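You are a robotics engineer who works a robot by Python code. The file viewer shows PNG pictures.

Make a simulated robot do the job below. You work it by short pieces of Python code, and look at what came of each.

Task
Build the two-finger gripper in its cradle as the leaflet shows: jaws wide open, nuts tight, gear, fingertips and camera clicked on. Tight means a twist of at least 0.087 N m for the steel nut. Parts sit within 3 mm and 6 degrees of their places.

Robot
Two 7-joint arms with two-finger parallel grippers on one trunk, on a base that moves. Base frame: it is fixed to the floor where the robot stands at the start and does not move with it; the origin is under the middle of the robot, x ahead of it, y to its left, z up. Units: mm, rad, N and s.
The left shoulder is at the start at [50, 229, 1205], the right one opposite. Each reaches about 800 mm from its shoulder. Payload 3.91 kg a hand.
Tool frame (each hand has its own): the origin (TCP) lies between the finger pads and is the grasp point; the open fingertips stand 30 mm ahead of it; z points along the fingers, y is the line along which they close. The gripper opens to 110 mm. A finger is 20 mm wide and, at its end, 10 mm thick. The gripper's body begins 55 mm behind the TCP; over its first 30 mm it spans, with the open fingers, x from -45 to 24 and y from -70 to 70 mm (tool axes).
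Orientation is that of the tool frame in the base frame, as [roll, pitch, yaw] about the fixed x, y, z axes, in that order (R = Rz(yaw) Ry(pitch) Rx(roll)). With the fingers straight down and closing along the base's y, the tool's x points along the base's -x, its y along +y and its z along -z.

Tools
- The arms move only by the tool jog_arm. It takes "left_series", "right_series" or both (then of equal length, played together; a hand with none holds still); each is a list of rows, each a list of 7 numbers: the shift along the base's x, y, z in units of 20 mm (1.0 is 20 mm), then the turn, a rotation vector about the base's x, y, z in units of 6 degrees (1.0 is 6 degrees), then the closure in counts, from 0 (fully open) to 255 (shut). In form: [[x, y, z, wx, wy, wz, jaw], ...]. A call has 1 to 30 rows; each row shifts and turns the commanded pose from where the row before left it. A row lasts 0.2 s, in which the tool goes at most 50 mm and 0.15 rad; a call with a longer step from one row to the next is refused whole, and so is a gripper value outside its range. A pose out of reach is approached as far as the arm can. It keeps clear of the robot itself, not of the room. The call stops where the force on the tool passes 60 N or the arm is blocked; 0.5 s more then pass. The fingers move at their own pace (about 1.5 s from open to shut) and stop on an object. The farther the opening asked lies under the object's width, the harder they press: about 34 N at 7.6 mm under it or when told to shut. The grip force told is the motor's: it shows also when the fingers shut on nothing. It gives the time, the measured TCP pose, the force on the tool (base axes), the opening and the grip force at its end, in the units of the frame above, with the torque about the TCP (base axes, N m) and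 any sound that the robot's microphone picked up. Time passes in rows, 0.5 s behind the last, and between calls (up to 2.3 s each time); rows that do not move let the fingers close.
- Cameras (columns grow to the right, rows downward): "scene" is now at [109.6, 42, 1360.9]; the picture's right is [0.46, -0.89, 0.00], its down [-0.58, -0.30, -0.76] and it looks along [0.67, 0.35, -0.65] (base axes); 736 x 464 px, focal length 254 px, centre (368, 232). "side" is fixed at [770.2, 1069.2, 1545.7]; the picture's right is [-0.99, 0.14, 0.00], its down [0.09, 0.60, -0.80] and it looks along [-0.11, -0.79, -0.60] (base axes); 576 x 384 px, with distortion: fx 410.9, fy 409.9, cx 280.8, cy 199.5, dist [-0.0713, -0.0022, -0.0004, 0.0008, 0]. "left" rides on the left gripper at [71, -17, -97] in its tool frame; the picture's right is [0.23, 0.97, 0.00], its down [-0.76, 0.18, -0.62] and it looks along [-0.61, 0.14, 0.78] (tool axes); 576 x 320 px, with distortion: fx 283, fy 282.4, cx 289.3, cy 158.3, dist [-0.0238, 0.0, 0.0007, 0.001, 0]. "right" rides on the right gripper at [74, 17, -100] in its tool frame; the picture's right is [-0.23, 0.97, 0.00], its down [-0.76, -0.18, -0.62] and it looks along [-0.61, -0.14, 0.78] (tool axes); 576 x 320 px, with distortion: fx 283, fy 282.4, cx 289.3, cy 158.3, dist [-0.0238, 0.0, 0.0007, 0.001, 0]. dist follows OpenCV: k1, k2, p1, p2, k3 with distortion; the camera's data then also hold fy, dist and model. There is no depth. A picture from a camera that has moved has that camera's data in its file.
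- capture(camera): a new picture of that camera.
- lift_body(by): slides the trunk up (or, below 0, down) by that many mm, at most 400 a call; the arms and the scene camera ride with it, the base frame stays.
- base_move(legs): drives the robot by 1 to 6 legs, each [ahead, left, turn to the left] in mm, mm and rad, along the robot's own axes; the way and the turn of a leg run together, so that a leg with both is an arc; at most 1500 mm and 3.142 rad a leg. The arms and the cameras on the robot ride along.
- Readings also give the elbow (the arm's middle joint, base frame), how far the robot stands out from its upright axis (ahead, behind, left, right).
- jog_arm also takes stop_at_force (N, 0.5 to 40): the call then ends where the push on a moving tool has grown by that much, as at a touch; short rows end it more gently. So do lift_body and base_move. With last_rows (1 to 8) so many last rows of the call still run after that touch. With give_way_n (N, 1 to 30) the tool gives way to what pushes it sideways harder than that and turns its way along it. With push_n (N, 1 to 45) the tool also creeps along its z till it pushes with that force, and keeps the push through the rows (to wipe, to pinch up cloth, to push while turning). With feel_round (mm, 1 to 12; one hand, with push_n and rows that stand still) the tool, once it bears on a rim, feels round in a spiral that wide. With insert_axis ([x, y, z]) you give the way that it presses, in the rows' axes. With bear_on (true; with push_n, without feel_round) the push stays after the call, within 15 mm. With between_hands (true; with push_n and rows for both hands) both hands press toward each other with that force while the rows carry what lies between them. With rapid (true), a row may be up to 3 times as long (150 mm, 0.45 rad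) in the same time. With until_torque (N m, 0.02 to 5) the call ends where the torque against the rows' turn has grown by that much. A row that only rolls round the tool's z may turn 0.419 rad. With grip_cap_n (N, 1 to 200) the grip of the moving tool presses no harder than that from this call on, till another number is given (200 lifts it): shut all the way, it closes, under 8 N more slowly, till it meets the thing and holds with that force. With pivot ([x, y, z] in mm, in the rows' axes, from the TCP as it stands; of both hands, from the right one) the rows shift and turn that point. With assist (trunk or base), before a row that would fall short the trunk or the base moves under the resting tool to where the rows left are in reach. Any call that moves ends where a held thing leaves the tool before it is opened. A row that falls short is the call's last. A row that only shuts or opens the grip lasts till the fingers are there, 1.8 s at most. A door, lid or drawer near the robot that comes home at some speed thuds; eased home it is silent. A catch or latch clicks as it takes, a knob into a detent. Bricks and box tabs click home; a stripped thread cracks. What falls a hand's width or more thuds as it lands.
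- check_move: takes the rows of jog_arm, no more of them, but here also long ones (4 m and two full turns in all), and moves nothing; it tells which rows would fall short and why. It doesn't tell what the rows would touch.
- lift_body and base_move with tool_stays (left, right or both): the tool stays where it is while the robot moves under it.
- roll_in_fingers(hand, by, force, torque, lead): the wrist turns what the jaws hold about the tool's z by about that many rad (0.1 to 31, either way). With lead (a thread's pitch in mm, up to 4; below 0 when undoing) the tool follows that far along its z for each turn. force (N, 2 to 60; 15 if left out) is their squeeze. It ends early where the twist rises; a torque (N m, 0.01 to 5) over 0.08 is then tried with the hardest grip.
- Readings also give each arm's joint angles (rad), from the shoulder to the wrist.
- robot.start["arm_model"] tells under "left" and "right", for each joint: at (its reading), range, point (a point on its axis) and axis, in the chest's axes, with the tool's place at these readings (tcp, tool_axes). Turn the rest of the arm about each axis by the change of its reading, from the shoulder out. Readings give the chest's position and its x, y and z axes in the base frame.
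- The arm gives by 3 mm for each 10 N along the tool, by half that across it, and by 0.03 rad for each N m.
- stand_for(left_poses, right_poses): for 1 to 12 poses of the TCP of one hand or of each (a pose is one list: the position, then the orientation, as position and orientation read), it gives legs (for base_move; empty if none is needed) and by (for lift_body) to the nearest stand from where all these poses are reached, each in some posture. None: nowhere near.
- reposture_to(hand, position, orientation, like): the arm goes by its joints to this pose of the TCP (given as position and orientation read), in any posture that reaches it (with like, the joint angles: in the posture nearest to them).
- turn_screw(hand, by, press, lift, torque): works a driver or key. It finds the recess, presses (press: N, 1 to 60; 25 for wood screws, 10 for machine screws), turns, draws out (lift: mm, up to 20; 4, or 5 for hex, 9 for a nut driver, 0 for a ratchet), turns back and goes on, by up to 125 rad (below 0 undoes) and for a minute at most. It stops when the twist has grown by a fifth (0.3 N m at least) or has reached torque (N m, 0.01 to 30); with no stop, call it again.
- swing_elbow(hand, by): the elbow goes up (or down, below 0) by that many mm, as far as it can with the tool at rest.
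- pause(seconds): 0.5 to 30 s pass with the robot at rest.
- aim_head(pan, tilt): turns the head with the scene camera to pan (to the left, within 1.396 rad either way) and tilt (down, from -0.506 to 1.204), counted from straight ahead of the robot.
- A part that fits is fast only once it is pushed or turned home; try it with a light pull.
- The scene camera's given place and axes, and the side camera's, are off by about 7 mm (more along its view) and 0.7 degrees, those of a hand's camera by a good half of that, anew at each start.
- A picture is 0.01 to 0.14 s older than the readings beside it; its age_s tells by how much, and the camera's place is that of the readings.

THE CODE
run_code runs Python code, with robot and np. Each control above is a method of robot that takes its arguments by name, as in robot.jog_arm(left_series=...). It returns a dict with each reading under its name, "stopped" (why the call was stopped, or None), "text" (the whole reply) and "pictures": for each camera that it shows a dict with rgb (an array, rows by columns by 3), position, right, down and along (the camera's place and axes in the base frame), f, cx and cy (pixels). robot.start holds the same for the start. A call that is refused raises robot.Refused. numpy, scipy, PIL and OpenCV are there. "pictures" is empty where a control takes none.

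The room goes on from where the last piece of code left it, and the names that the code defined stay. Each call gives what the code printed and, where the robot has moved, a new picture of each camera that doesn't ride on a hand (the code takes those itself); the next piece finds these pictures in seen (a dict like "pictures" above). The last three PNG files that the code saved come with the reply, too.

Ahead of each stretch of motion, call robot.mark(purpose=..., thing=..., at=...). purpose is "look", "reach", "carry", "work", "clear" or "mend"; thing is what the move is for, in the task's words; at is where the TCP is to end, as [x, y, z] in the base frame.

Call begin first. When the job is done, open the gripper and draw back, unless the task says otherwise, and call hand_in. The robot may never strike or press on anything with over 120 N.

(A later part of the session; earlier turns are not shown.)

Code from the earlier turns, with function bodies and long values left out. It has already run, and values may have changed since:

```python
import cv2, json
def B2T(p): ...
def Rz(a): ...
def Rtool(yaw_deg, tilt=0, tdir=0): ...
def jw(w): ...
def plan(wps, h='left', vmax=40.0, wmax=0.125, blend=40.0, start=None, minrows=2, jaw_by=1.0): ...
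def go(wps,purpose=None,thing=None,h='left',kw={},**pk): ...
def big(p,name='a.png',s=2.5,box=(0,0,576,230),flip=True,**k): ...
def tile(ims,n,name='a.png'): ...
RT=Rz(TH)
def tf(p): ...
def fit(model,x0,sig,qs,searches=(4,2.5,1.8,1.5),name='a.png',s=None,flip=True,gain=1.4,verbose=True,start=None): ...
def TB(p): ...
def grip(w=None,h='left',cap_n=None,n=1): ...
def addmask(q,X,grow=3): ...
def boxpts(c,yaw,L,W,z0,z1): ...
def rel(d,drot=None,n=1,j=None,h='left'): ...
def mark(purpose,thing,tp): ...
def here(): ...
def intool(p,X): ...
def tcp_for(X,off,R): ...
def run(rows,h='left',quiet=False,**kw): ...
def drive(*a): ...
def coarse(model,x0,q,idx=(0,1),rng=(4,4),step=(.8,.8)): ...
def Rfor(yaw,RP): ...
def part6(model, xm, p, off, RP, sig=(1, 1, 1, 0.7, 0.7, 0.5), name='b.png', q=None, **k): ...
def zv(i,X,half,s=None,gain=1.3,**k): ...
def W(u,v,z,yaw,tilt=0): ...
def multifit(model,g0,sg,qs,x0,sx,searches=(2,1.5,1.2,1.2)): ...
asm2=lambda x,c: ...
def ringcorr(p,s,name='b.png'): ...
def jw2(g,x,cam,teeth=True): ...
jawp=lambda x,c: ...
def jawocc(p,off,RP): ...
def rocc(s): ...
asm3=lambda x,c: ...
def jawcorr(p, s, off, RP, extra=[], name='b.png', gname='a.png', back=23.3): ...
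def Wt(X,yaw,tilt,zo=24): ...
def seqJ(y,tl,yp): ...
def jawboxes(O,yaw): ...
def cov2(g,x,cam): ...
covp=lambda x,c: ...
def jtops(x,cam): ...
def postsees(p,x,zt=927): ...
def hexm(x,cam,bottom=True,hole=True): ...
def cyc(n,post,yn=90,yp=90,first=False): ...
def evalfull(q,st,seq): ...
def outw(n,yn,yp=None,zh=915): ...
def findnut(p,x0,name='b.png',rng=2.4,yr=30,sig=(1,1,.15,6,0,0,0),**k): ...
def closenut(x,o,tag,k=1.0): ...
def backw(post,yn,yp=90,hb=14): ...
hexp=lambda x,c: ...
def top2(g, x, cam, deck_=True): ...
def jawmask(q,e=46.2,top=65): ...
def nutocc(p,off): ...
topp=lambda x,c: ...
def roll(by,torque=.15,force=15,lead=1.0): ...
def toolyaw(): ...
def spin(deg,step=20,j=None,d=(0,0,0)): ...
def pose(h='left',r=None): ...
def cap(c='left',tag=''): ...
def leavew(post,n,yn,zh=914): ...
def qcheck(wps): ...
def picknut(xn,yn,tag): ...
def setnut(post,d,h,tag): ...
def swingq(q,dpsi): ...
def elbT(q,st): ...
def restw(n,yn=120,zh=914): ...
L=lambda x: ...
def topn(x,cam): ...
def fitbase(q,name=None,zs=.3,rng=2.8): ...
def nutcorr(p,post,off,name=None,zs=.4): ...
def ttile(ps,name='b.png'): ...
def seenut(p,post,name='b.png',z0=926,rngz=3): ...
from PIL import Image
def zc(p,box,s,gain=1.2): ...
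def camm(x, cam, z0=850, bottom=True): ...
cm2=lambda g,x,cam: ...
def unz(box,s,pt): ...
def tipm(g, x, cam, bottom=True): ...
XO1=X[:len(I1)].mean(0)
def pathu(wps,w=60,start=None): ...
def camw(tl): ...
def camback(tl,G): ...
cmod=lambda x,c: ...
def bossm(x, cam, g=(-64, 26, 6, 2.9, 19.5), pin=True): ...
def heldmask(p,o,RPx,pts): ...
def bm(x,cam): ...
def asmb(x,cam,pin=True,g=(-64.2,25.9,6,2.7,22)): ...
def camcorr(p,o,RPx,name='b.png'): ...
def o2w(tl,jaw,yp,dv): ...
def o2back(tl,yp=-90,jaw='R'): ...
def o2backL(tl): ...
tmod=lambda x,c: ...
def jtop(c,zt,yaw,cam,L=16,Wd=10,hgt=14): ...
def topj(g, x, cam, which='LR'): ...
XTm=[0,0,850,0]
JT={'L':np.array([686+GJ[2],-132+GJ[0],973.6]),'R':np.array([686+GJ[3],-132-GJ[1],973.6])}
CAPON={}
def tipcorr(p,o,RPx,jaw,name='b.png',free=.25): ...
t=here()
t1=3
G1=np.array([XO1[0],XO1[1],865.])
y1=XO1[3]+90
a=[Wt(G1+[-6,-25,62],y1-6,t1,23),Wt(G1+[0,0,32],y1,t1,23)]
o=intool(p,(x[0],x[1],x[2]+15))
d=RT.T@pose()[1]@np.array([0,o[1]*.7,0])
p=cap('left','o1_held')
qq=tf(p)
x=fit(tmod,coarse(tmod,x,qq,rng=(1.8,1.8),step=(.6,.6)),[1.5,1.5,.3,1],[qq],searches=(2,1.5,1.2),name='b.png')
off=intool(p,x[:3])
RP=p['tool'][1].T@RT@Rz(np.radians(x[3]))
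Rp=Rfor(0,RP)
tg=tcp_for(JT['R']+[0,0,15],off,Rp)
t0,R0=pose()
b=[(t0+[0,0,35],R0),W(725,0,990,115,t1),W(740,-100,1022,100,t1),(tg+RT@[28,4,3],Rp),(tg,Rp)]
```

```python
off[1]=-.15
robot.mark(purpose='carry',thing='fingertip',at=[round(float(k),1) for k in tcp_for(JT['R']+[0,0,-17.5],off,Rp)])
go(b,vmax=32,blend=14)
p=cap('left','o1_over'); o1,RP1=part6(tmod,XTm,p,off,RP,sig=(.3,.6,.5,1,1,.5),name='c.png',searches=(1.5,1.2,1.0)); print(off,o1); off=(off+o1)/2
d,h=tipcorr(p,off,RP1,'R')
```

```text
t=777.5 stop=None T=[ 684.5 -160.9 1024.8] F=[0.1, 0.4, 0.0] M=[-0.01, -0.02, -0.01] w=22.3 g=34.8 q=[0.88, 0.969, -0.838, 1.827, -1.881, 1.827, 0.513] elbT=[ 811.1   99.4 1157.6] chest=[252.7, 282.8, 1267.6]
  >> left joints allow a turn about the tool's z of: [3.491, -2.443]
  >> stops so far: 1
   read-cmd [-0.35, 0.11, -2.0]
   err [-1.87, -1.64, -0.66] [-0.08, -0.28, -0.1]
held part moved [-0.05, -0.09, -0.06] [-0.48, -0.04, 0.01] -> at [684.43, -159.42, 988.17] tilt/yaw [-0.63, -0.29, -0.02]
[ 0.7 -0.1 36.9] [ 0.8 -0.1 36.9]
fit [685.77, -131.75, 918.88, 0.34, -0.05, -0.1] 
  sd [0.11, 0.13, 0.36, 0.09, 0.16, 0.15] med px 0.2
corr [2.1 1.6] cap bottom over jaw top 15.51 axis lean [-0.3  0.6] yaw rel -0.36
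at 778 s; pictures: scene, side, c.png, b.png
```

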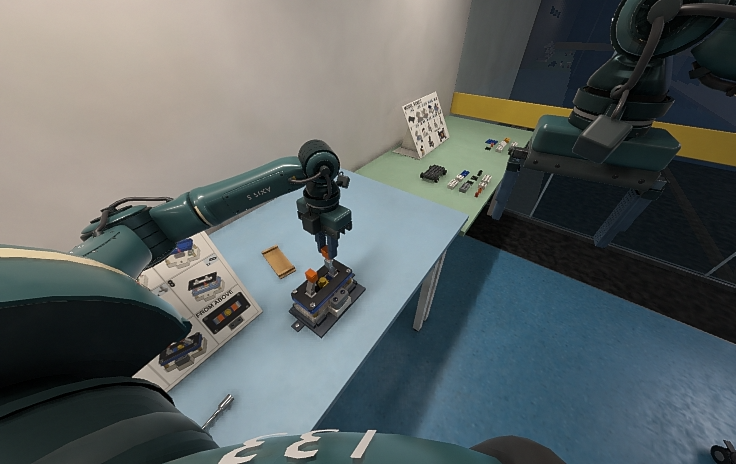

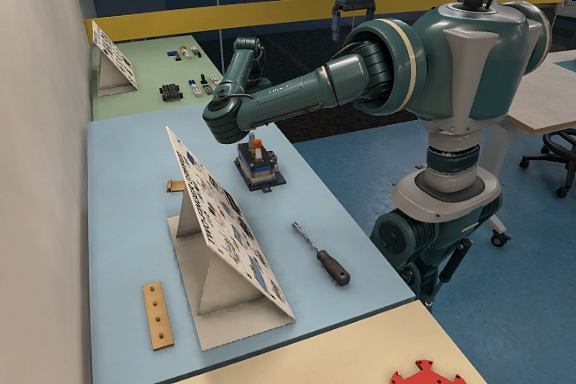

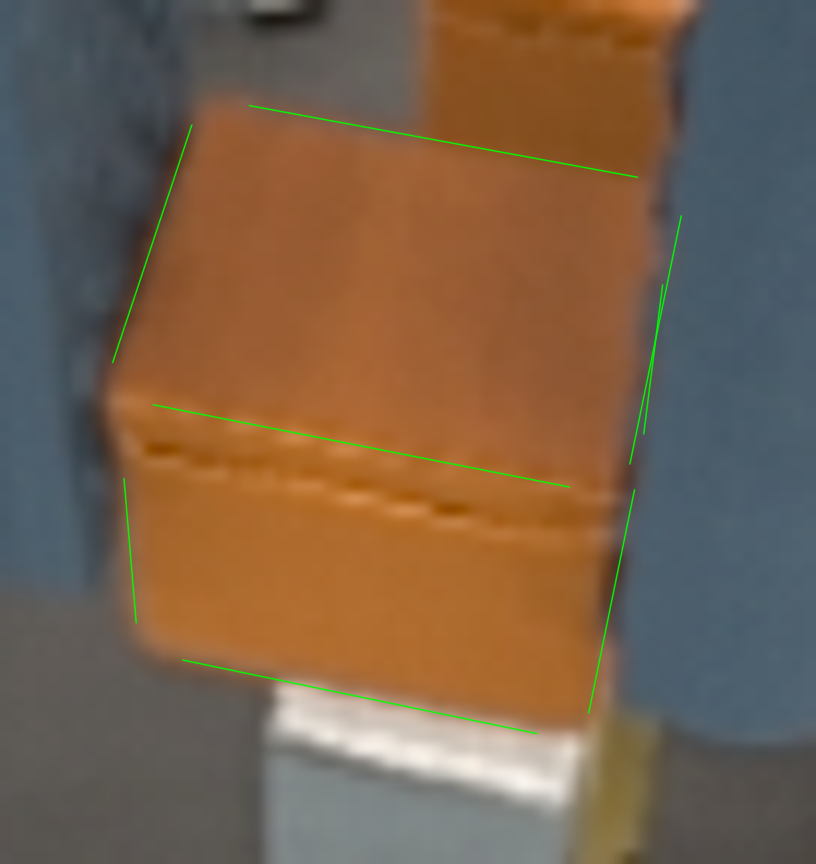

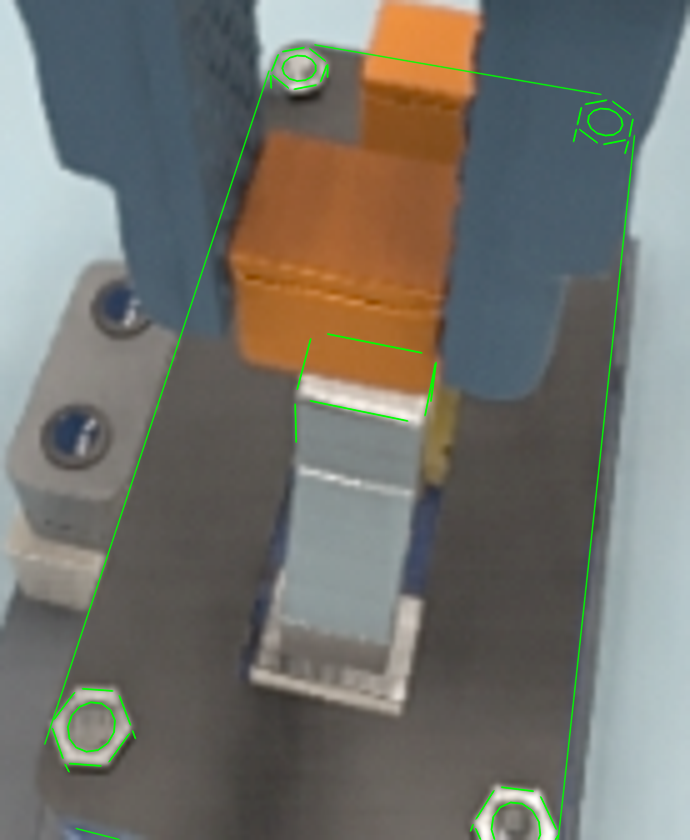

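```python
run(rel((d[0],d[1],-(h-3.)),drot=(0,0,.35),n=2))
p=cap('left','o1_over2'); d,h=tipcorr(p,off,RP1,'R',name=None)
if np.abs(d).max()<1.6:
    r=run(rel((d[0]*.7,d[1]*.7,-.8))+rel((0,0,-(h+7.)),n=12),stop_at_force=5,give_way_n=1.5)
    p=cap('left','o1_on'); o1,RP1=part6(tmod,XTm,p,off,RP,sig=(.6,.6,.6,1.5,1.5,.5),name=None,searches=(1.5,1.2,1.0)); print(o1); d,h=tipcorr(p,(o1+off)/2,RP1,'R')
```

```text
t=778.3 stop=None T=[ 687.3 -158.1 1013.6] F=[0.9, 0.2, -1.0] M=[0.0, 0.02, -0.01] w=22.3 g=34.1 q=[0.852, 0.977, -0.845, 1.822, -1.895, 1.794, 0.511] elbT=[ 811.5   99.1 1156.5] chest=[252.8, 282.9, 1267.6]
  >> left joints allow a turn about the tool's z of: [3.491, -2.618]
  >> stops so far: 1
   read-cmd [0.45, 1.24, -0.7]
fit [686.15, -131.76, 919.71, 0.28, 0.03, -0.16] 
  sd [0.1, 0.12, 0.37, 0.08, 0.26, 0.21] med px 0.2
corr [-0.2 -0.8] cap bottom over jaw top 2.4 axis lean [-0.2  0.6] yaw rel 0.26
t=781.1 stop=None T=[ 687.6 -159.  1002.3] F=[0.1, -0.2, -0.1] M=[0.02, 0.03, 0.03] w=22.3 g=34.5 q=[0.836, 0.974, -0.853, 1.812, -1.913, 1.772, 0.504] elbT=[ 812.6  103.6 1152.1] chest=[252.8, 282.9, 1267.6]
  >> left joints allow a turn about the tool's z of: [3.491, -2.618]
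  >> stops so far: 1
held part moved [-0.14, 0.12, 0.12] [1.51, 0.0, -0.01] -> at [687.12, -157.3, 965.62] tilt/yaw [1.39, -0.22, 0.49]
[ 0.6  0.  36.8]
fit [685.83, -131.21, 918.99, 0.25, 0.0, 0.0] 
  sd [0.09, 0.11, 0.3, 0.08, 0.25, 0.25] med px 0.23
corr [-0.5  0.1] cap bottom over jaw top -7.24 axis lean [-0.2 -1.4] yaw rel 0.24
at 781 s; pictures: scene, side, b.png
```

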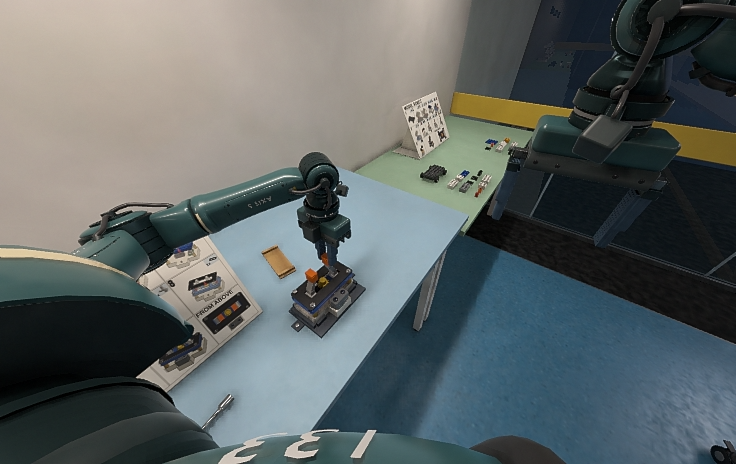

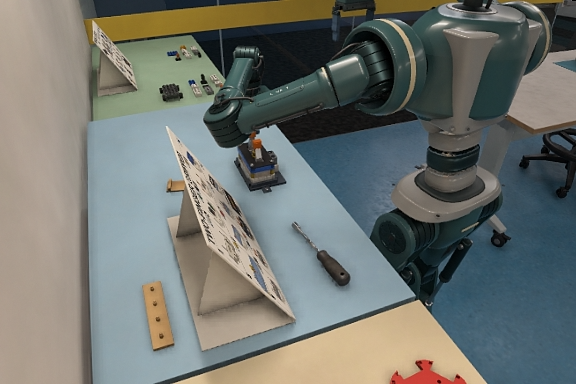

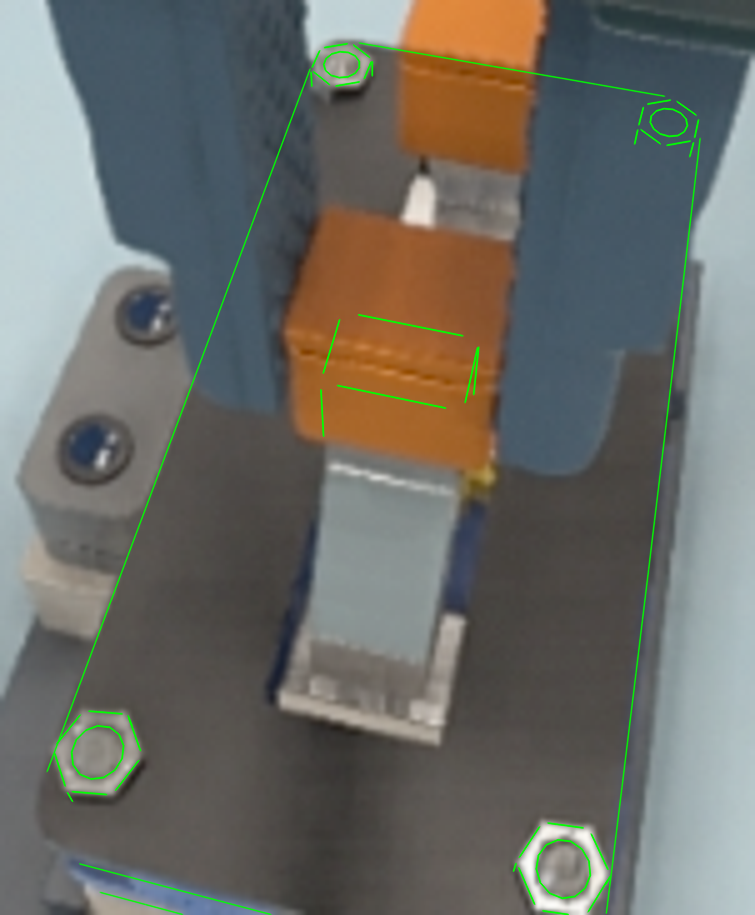

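```python
mark('work','fingertip',here()+[0,0,-10.3])
r=run(rel((-.3,0,-6),n=4)+rel((0,0,-10),n=12),stop_at_force=13,give_way_n=2)
p=cap('left','o1_on2'); o1,RP1=part6(tmod,XTm,p,off,RP,sig=(.6,.6,.6,1.5,1.5,.5),name=None,searches=(1.5,1.2,1.0)); d,h=tipcorr(p,(o1+off)/2,RP1,'R')
if 'snap' in r['text'] and r['stopped']:
    r=run(rel((0,0,3.5),n=7),stop_at_force=2.5)
    p=cap('left','o1_pull'); o1,RP1=part6(tmod,XTm,p,off,RP,sig=(.6,.6,.6,1.5,1.5,.5),name=None,searches=(1.5,1.2,1.0)); d,h=tipcorr(p,(o1+off)/2,RP1,'R',name=None)
```

```text
t=785.0 stop=stopped in row 16 (left hand): the force on the tool changed by as much as was asked; the commanded pose now lies on the row's line, as far along as the tool got T=[ 687.  -159.   992.9] F=[-1.4, 0.7, 2.0] M=[0.0, 0.05, 0.0] w=22.3 g=34.2 q=[0.822, 0.969, -0.862, 1.799, -1.925, 1.751, 0.497] elbT=[ 811.8  103.1 1146.4] chest=[252.7, 283.0, 1267.4]
  >> left joints allow a turn about the tool's z of: [3.491, -2.618]
  >> heard: snap
  >> stops so far: 1
  >> stopped in row 16 (left hand): the force on the tool changed by as much as was asked; the commanded pose now lies on the row's line, as far along as the tool got
held part moved [-0.13, 0.0, -0.09] [-0.79, -0.22, 0.02] -> at [687.13, -157.92, 955.78] tilt/yaw [-0.86, -0.35, 0.45]
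fit [686.2, -131.36, 919.02, 0.27, 0.0, 0.0] 
  sd [0.08, 0.09, 0.27, 0.07, 0.25, 0.25] med px 0.21
corr [-0.1  0.5] cap bottom over jaw top -17.0 axis lean [-0.3  0.9] yaw rel 0.18
t=786.8 stop=stopped in row 7 (left hand): the force on the tool changed by as much as was asked; the commanded pose now lies on the row's line, as far along as the tool got T=[ 687.2 -158.8  994. ] F=[0.2, -0.2, 1.3] M=[-0.01, -0.01, 0.01] w=22.3 g=33.5 q=[0.822, 0.972, -0.862, 1.805, -1.925, 1.751, 0.499] elbT=[ 810.   102.9 1150.5] chest=[252.7, 282.9, 1267.7]
  >> left joints allow a turn about the tool's z of: [3.491, -2.618]
  >> heard: pop
  >> stops so far: 1
  >> stopped in row 7 (left hand): the force on the tool changed by as much as was asked; the commanded pose now lies on the row's line, as far along as the tool got
held part moved [-0.1, -0.08, -0.07] [-0.84, -0.07, -0.0] -> at [686.95, -157.76, 957.47] tilt/yaw [-1.08, -0.19, 0.44]
fit [685.86, -131.63, 919.74, 0.08, 0.0, 0.0] 
  sd [0.09, 0.09, 0.27, 0.07, 0.25, 0.25] med px 0.24
corr [-0.4  0. ] cap bottom over jaw top -16.05 axis lean [-0.2  1.1] yaw rel 0.36
at 787 s; pictures: scene, side, b.png
```

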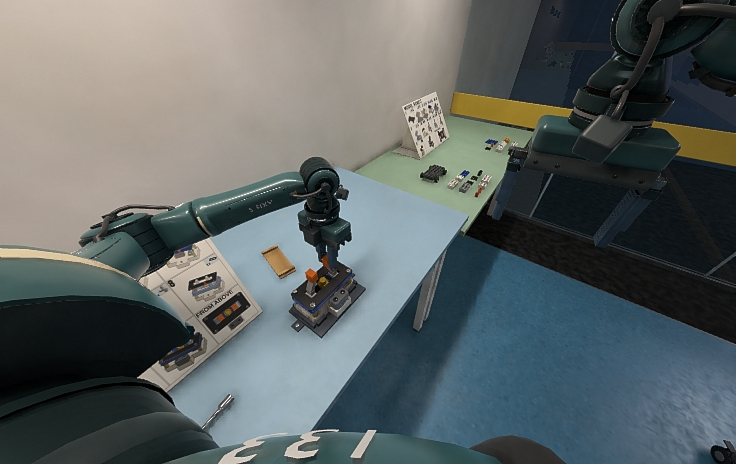

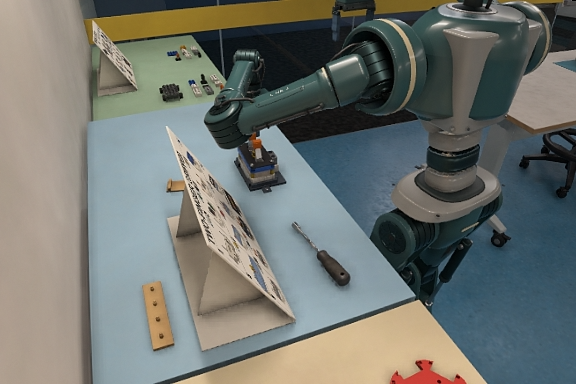

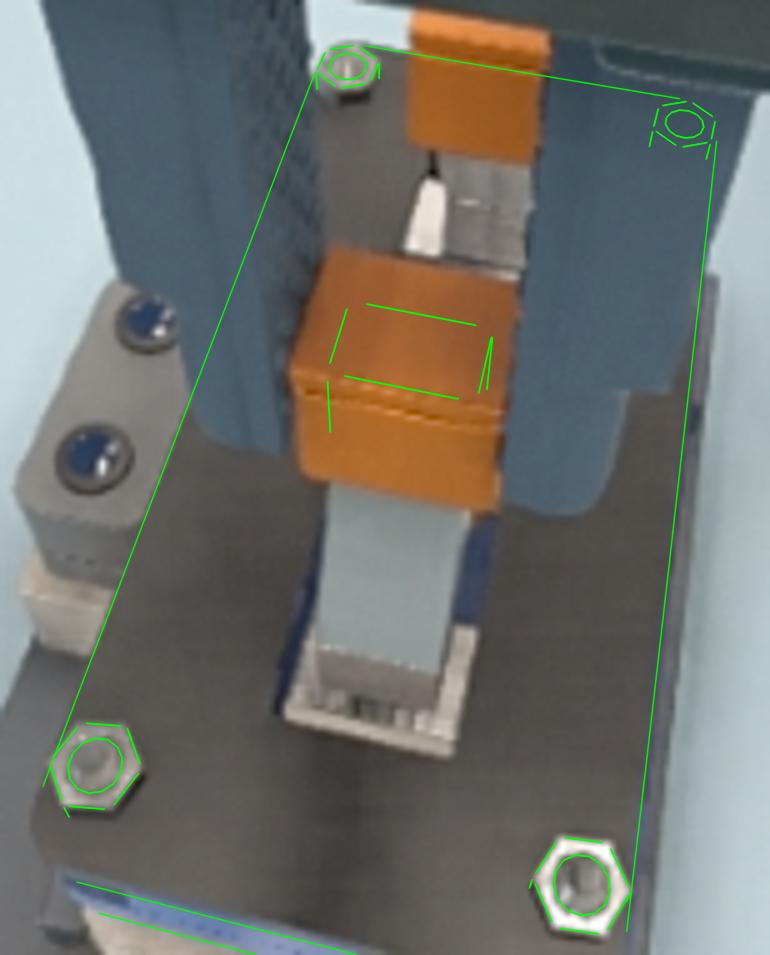

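```python
mark('mend','fingertip',here()+[0,0,-1.3])
r=run(rel((0,0,13),n=4),give_way_n=2)
p=cap('left','o1_lift'); d,h=tipcorr(p,off,RP1,'R',name=None)
r=run(rel((d[0]*.5,d[1]*.5,-10),n=4)+rel((0,0,-12),n=15),stop_at_force=17,give_way_n=2)
p=cap('left','o1_on3'); o1,RP1=part6(tmod,XTm,p,off,RP,sig=(.6,.6,.6,1.5,1.5,.5),name=None,searches=(1.5,1.2,1.0)); d,h=tipcorr(p,(o1+off)/2,RP1,'R')
```

```text
t=788.1 stop=None T=[ 687.2 -160.4 1006.2] F=[-1.1, 0.9, 0.9] M=[0.01, 0.01, 0.02] w=22.3 g=34.4 q=[0.843, 0.974, -0.852, 1.815, -1.906, 1.78, 0.508] elbT=[ 811.3  100.7 1152.5] chest=[252.8, 282.9, 1267.6]
  >> left joints allow a turn about the tool's z of: [3.491, -2.618]
  >> stops so far: 1
fit [685.85, -132.92, 919.23, 0.1, 0.0, 0.0] 
  sd [0.1, 0.11, 0.34, 0.08, 0.25, 0.25] med px 0.25
corr [-0.  0.] cap bottom over jaw top -3.84 axis lean [-0.2  1.1] yaw rel 0.38
t=792.5 stop=stopped in row 19 (left hand): the force on the tool changed by as much as was asked; the commanded pose now lies on the row's line, as far along as the tool got T=[ 687.1 -159.7  992.6] F=[0.1, -0.6, 2.6] M=[0.05, 0.02, 0.0] w=22.3 g=34.4 q=[0.824, 0.969, -0.864, 1.798, -1.925, 1.751, 0.496] elbT=[ 810.4  103.6 1147.7] chest=[252.7, 282.9, 1267.3]
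  >> left joints allow a turn about the tool's z of: [3.491, -2.618]
  >> heard: snap
  >> stops so far: 1
  >> stopped in row 19 (left hand): the force on the tool changed by as much as was asked; the commanded pose now lies on the row's line, as far along as the tool got
held part moved [-0.1, -0.0, 0.18] [1.18, -0.0, -0.0] -> at [686.7, -158.86, 956.15] tilt/yaw [0.94, -0.12, 0.41]
fit [685.71, -131.67, 919.33, 0.05, 0.0, 0.0] 
  sd [0.1, 0.1, 0.3, 0.08, 0.25, 0.25] med px 0.3
corr [-0.3  1.1] cap bottom over jaw top -17.09 axis lean [-0.1 -0.9] yaw rel 0.36
at 793 s; pictures: scene, side, b.png
```

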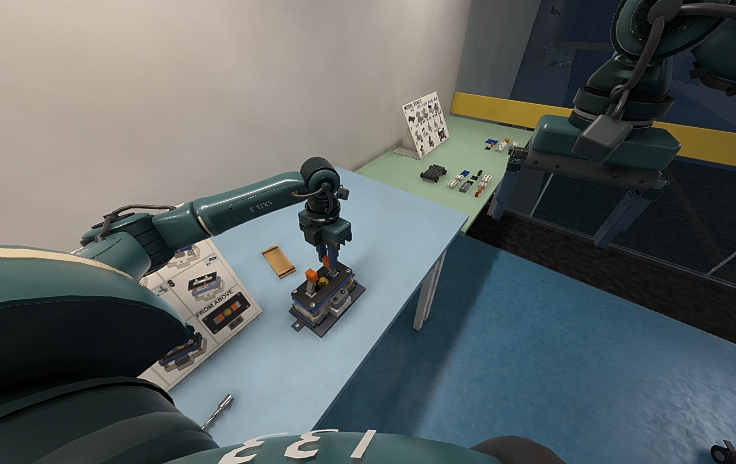

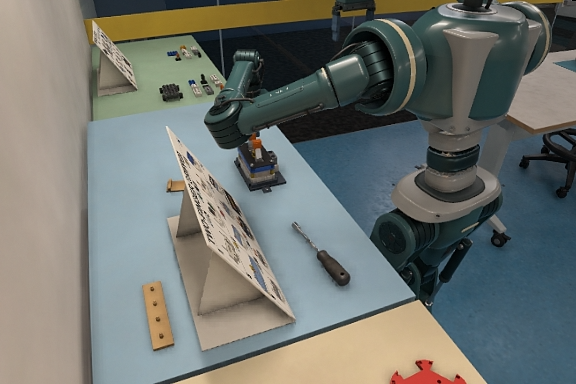

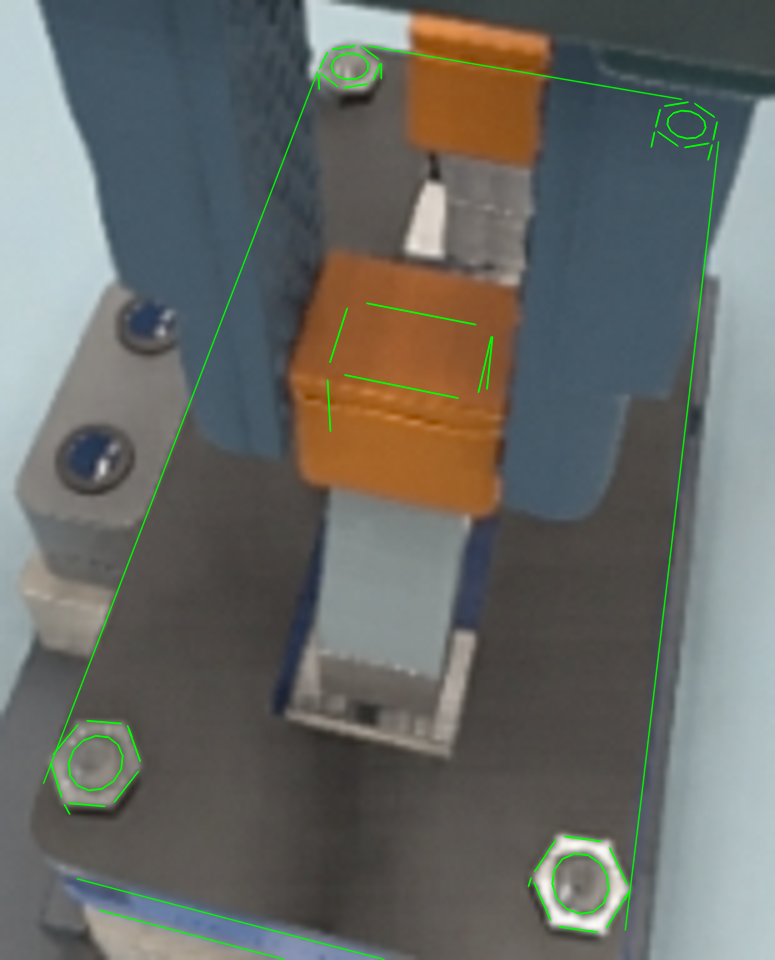

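```python
mark('work','fingertip',here()+[0,0,1])
tot=0
for s in (1.3,.5,.5,.5,.5):
    r=run(rel((0,0,s))+rel((0,0,0),n=4),quiet=True); tot+=s; f=r['left_mean force']; print(round(tot,1),f,here(),[l for l in r['text'].split('\n') if 'heard' in l])
    if f[2]<-.8 or 'pop' in r['text']: break
p=cap('left','o1_pull2'); d,h=tipcorr(p,off,RP1,'R',name=None)
```

```text
1.3 [0.17, 0.05, 0.33] [ 687.  -159.6  992.6] []
1.8 [-0.31, 0.17, -0.7] [ 687.2 -160.2  993.1] []
2.3 [-0.49, -0.11, -0.55] [ 687.2 -160.1  993. ] []
2.8 [-0.42, -0.16, -2.76] [ 687.2 -160.2  993.1] []
fit [685.55, -130.97, 919.6, 0.17, 0.0, 0.0] 
  sd [0.09, 0.1, 0.27, 0.07, 0.25, 0.25] med px 0.26
corr [-0.5  1.5] cap bottom over jaw top -16.5 axis lean [-0.1 -1. ] yaw rel 0.32
at 797 s; pictures: scene, side
```

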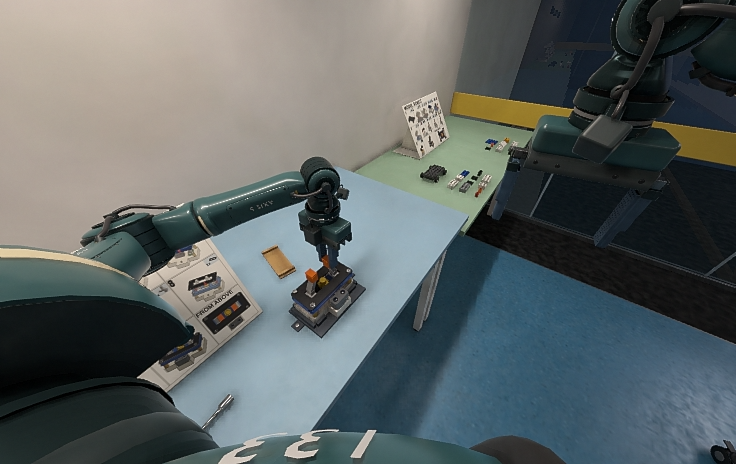

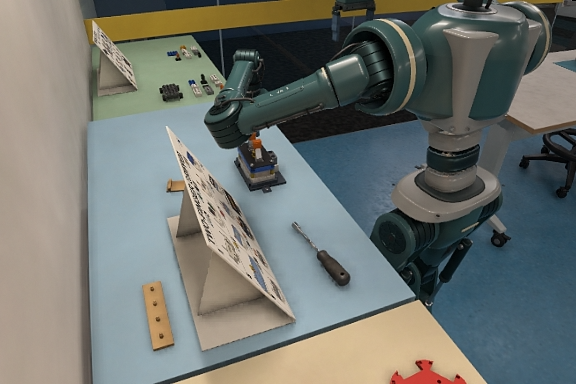

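```python
CAPON['R']=1
t=here(); fin=[W(t[0],t[1],t[2]+38,90,t1)+(jw(36),),W(t[0]+3,t[1]-32,1095,90,0)+(0.,)]
q1=qcheck(fin)
mark('clear','fingertip',B2T(fin[-1][0]))
r=run(rel((0,0,-1.1))+rel((0,0,0),j=jw(34))+rel((0,0,0),j=jw(34)))
r=go(fin,vmax=24,blend=8)
p=cap('left','final1'); big(p,'b.png',s=3.2,box=(90,0,490,230))
```

```text
m(0.06, 6) e0 psi117 fore81 up78 oth155 dq0.07 [1.1, 0.9, -0.8] [ 1.1  0.9 -0.8  1.7 -1.8  1.9  0.5]
t=797.8 stop=None T=[ 686.6 -159.6  993.6] F=[0.7, 0.7, 0.4] M=[0.04, -0.02, 0.01] w=34.3 g=0.0 q=[0.826, 0.967, -0.864, 1.796, -1.925, 1.751, 0.496] elbT=[ 810.5   97.9 1149.4] chest=[252.8, 282.9, 1267.6]
  >> left joints allow a turn about the tool's z of: [3.491, -2.618]
  >> stops so far: 1
   read-cmd [-0.03, 0.2, -0.96]
t=799.5 stop=None T=[ 691.4 -193.2 1094.7] F=[-0.5, 0.3, 0.0] M=[0.01, 0.01, 0.0] w=110.0 g=0.1 q=[1.213, 0.97, -1.035, 1.724, -1.737, 1.84, 0.515] elbT=[ 817.    68.7 1209.6] chest=[254.0, 280.6, 1267.8]
  >> left joints allow a turn about the tool's z of: [3.491, -2.443]
  >> stops so far: 1
   read-cmd [1.64, -1.45, -1.26]
   err [1.67, -1.65, -0.3] [0.47, 0.01, 0.09]
at 800 s; pictures: scene, side, b.png
```

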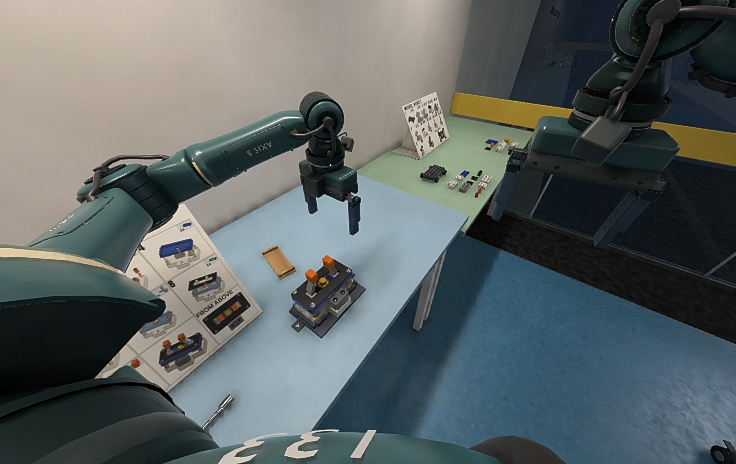

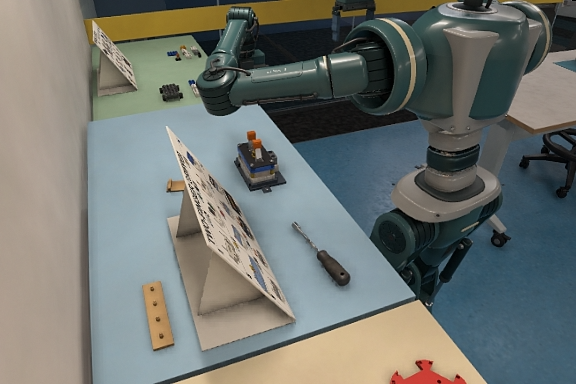

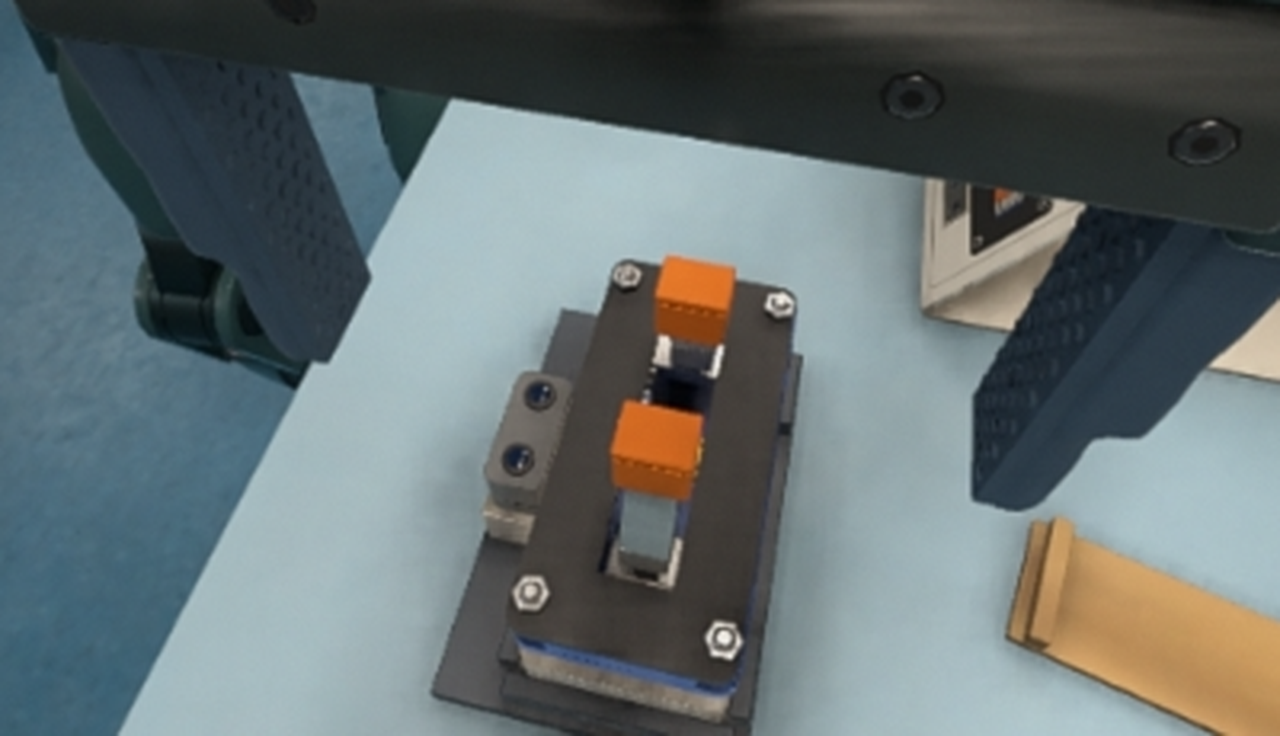

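```python
p=cap('left','final2'); q=tf(p)
q2=dict(q); 
for k in 'LR': addmask(q2,boxpts(JT[k][:2],0,24,18,953,979),1)
xb=fitbase(q2,None,1.); print('assembly',xb.round(2))
res={}
for k,s in (('L',1),('R',-1)):
    x0=[xb[0]+.8,xb[1]+s*26.4,xb[2]+36.4,xb[3]]; x=fit(tmod,x0,[1.5,2,.4,3],[q],searches=(2,1.5,1.2),start=coarse(tmod,x0,q,rng=(2.4,3),step=(.6,.6)),name=None,verbose=False); res[k]=x
    print(k,'cap rel. to assembly',(Rz(-np.radians(xb[3]))@(x[:3]-xb[:3])).round(2),'yaw',round(x[3]-xb[3],2))
q3=dict(q); q3.pop('mask',None); addmask(q3,boxpts(xb[:2],xb[3],72,144,902,920),1)
x0=[xb[0]-51.05,xb[1],xb[2]-38.7,xb[3]]; xc=fit(cmod,x0,[1.5,1.5,.4,3],[q3],searches=(2,1.5,1.2),name=None,verbose=False); print('camera rel.',(Rz(-np.radians(xb[3]))@(xc[:3]-xb[:3])).round(2),round(xc[3]-xb[3],2))
L=topn(xb,q['position'])+tmod(res['L'],q['position'])+tmod(res['R'],q['position'])+cmod(xc,q['position'])
tile([zv(q,(676,-132,930),(62,74),7,lines=L),zv(q,(676,-132,930),(62,74),7)],2,'a.png')
s_=robot.capture(camera='scene')['pictures']['scene']['rgb']; Image.fromarray(cv2.resize(np.asarray(s_)[240:345,275:380],None,fx=8,fy=8,interpolation=cv2.INTER_CUBIC)).save('b.png')
s0=np.asarray(robot.start['pictures']['side']['rgb']); s1=np.asarray(robot.capture(camera='side')['pictures']['side']['rgb']); Image.fromarray(cv2.resize(np.hstack([s0[100:384,60:430],s1[100:384,60:430]]),None,fx=2.1,fy=2.1,interpolation=cv2.INTER_CUBIC)).save('c.png')
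```

```text
assembly [ 686.2 -131.9  918.3    0. ]
L cap rel. to assembly [ 1.8 25.6 36.4] yaw -0.75
R cap rel. to assembly [  1.3 -27.3  36.5] yaw -0.34
camera rel. [-51.3   0.1 -38.7] -0.55
 (227, 24, 351, 172) 7
 (227, 24, 351, 172) 7
at 800 s; pictures: a.png, b.png, c.png
```

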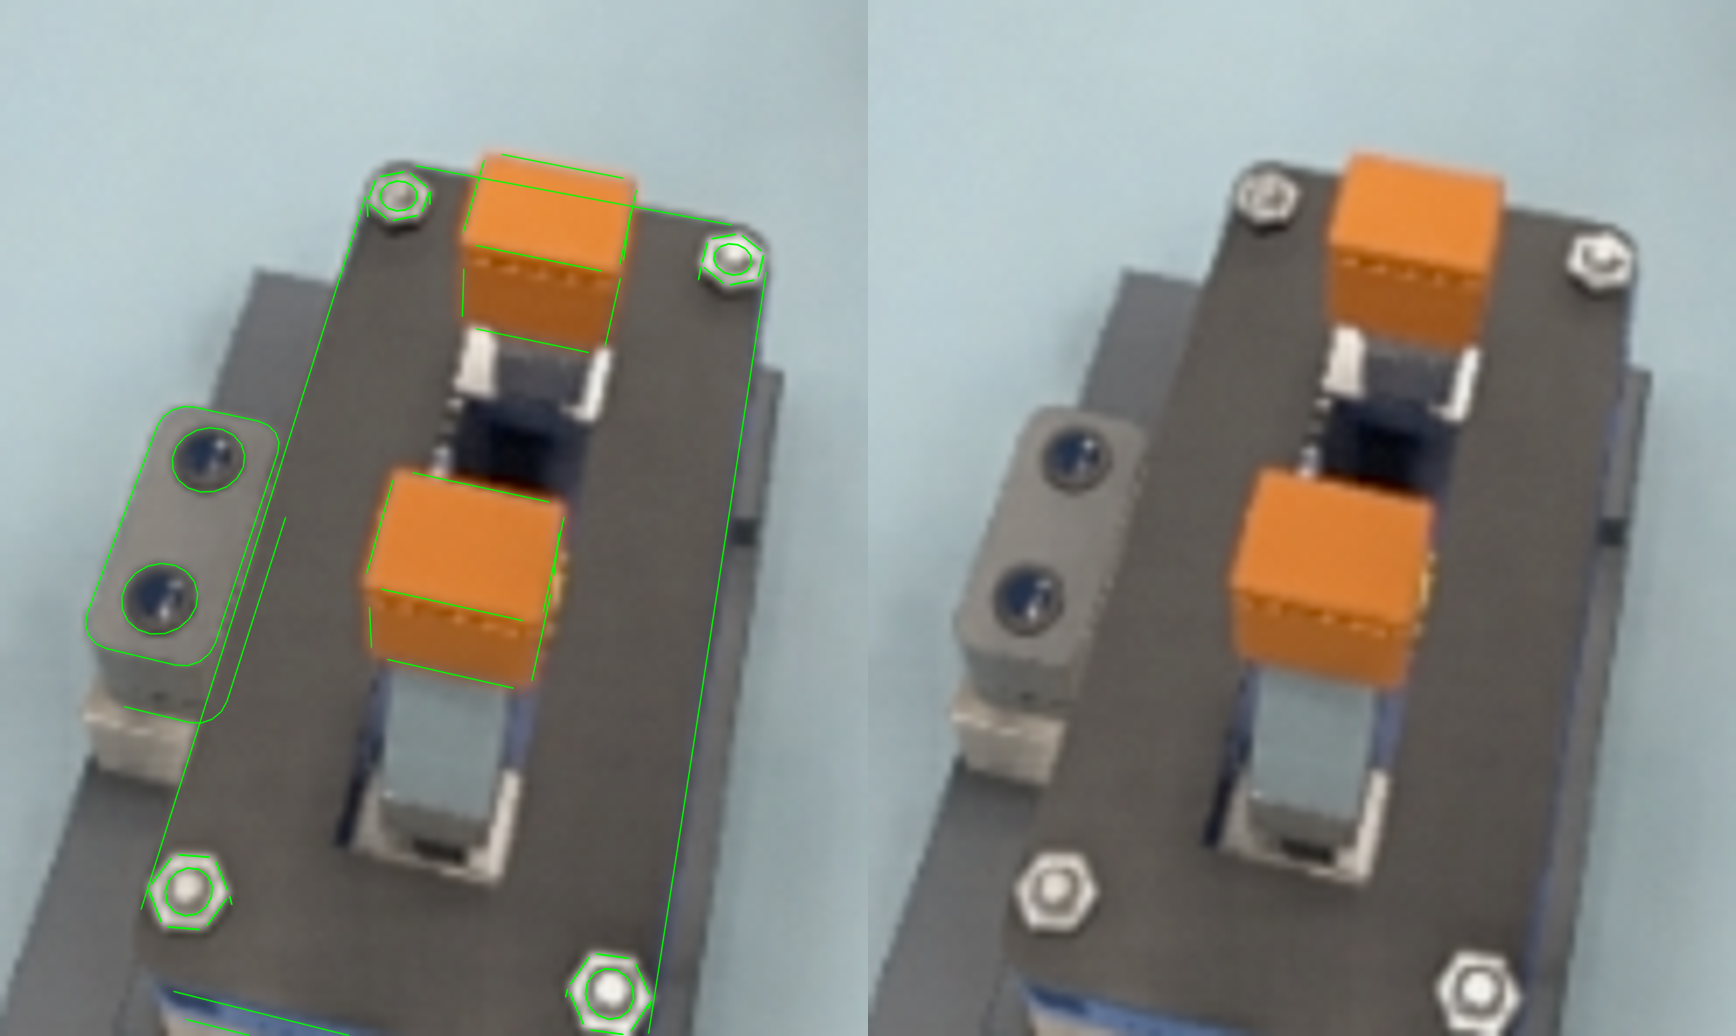

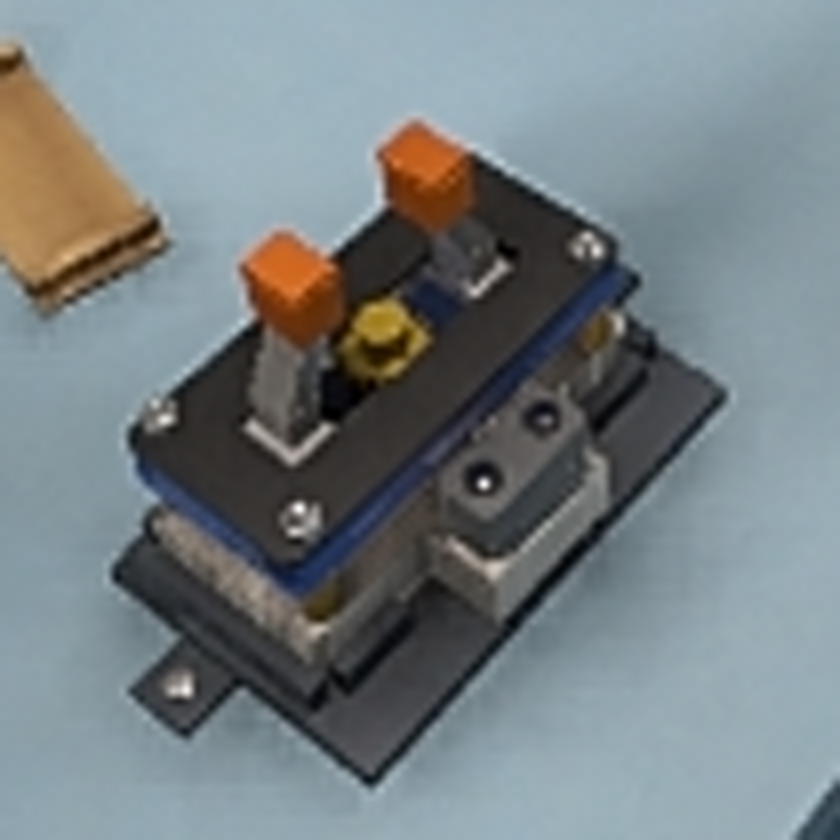

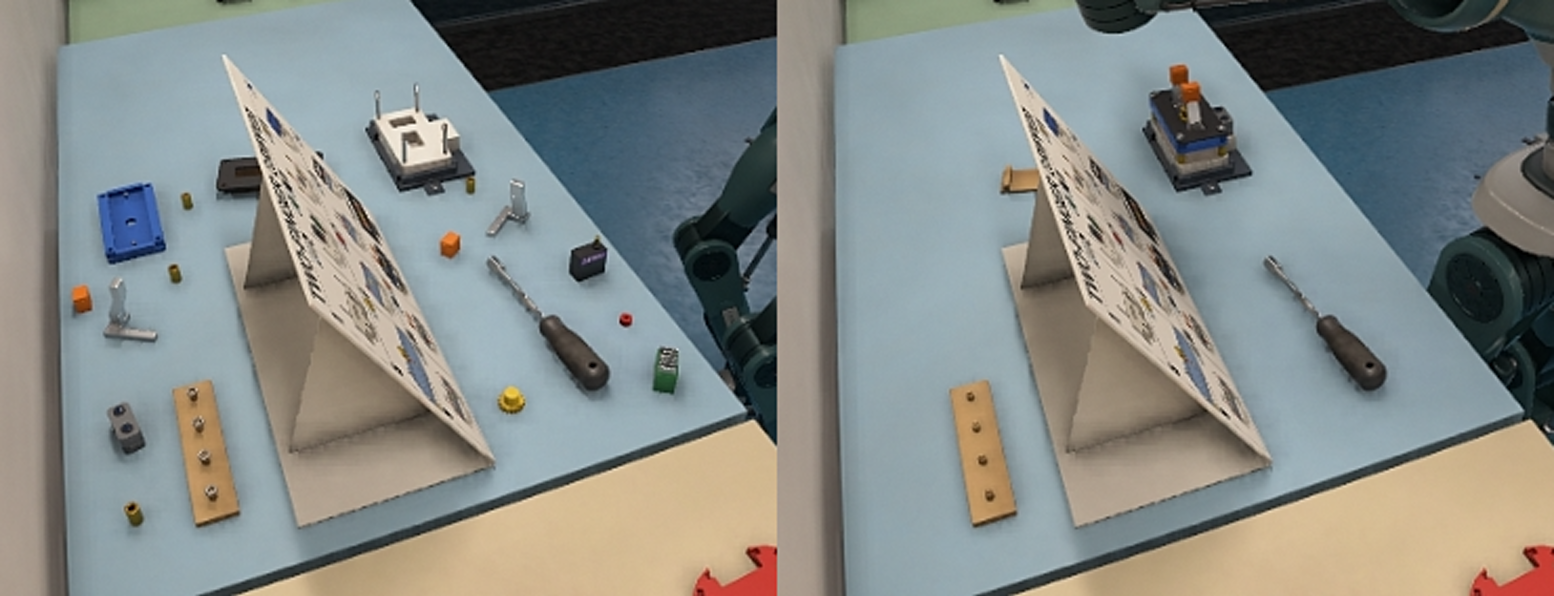

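Request:
hand_in()

```text
Handed in.
```

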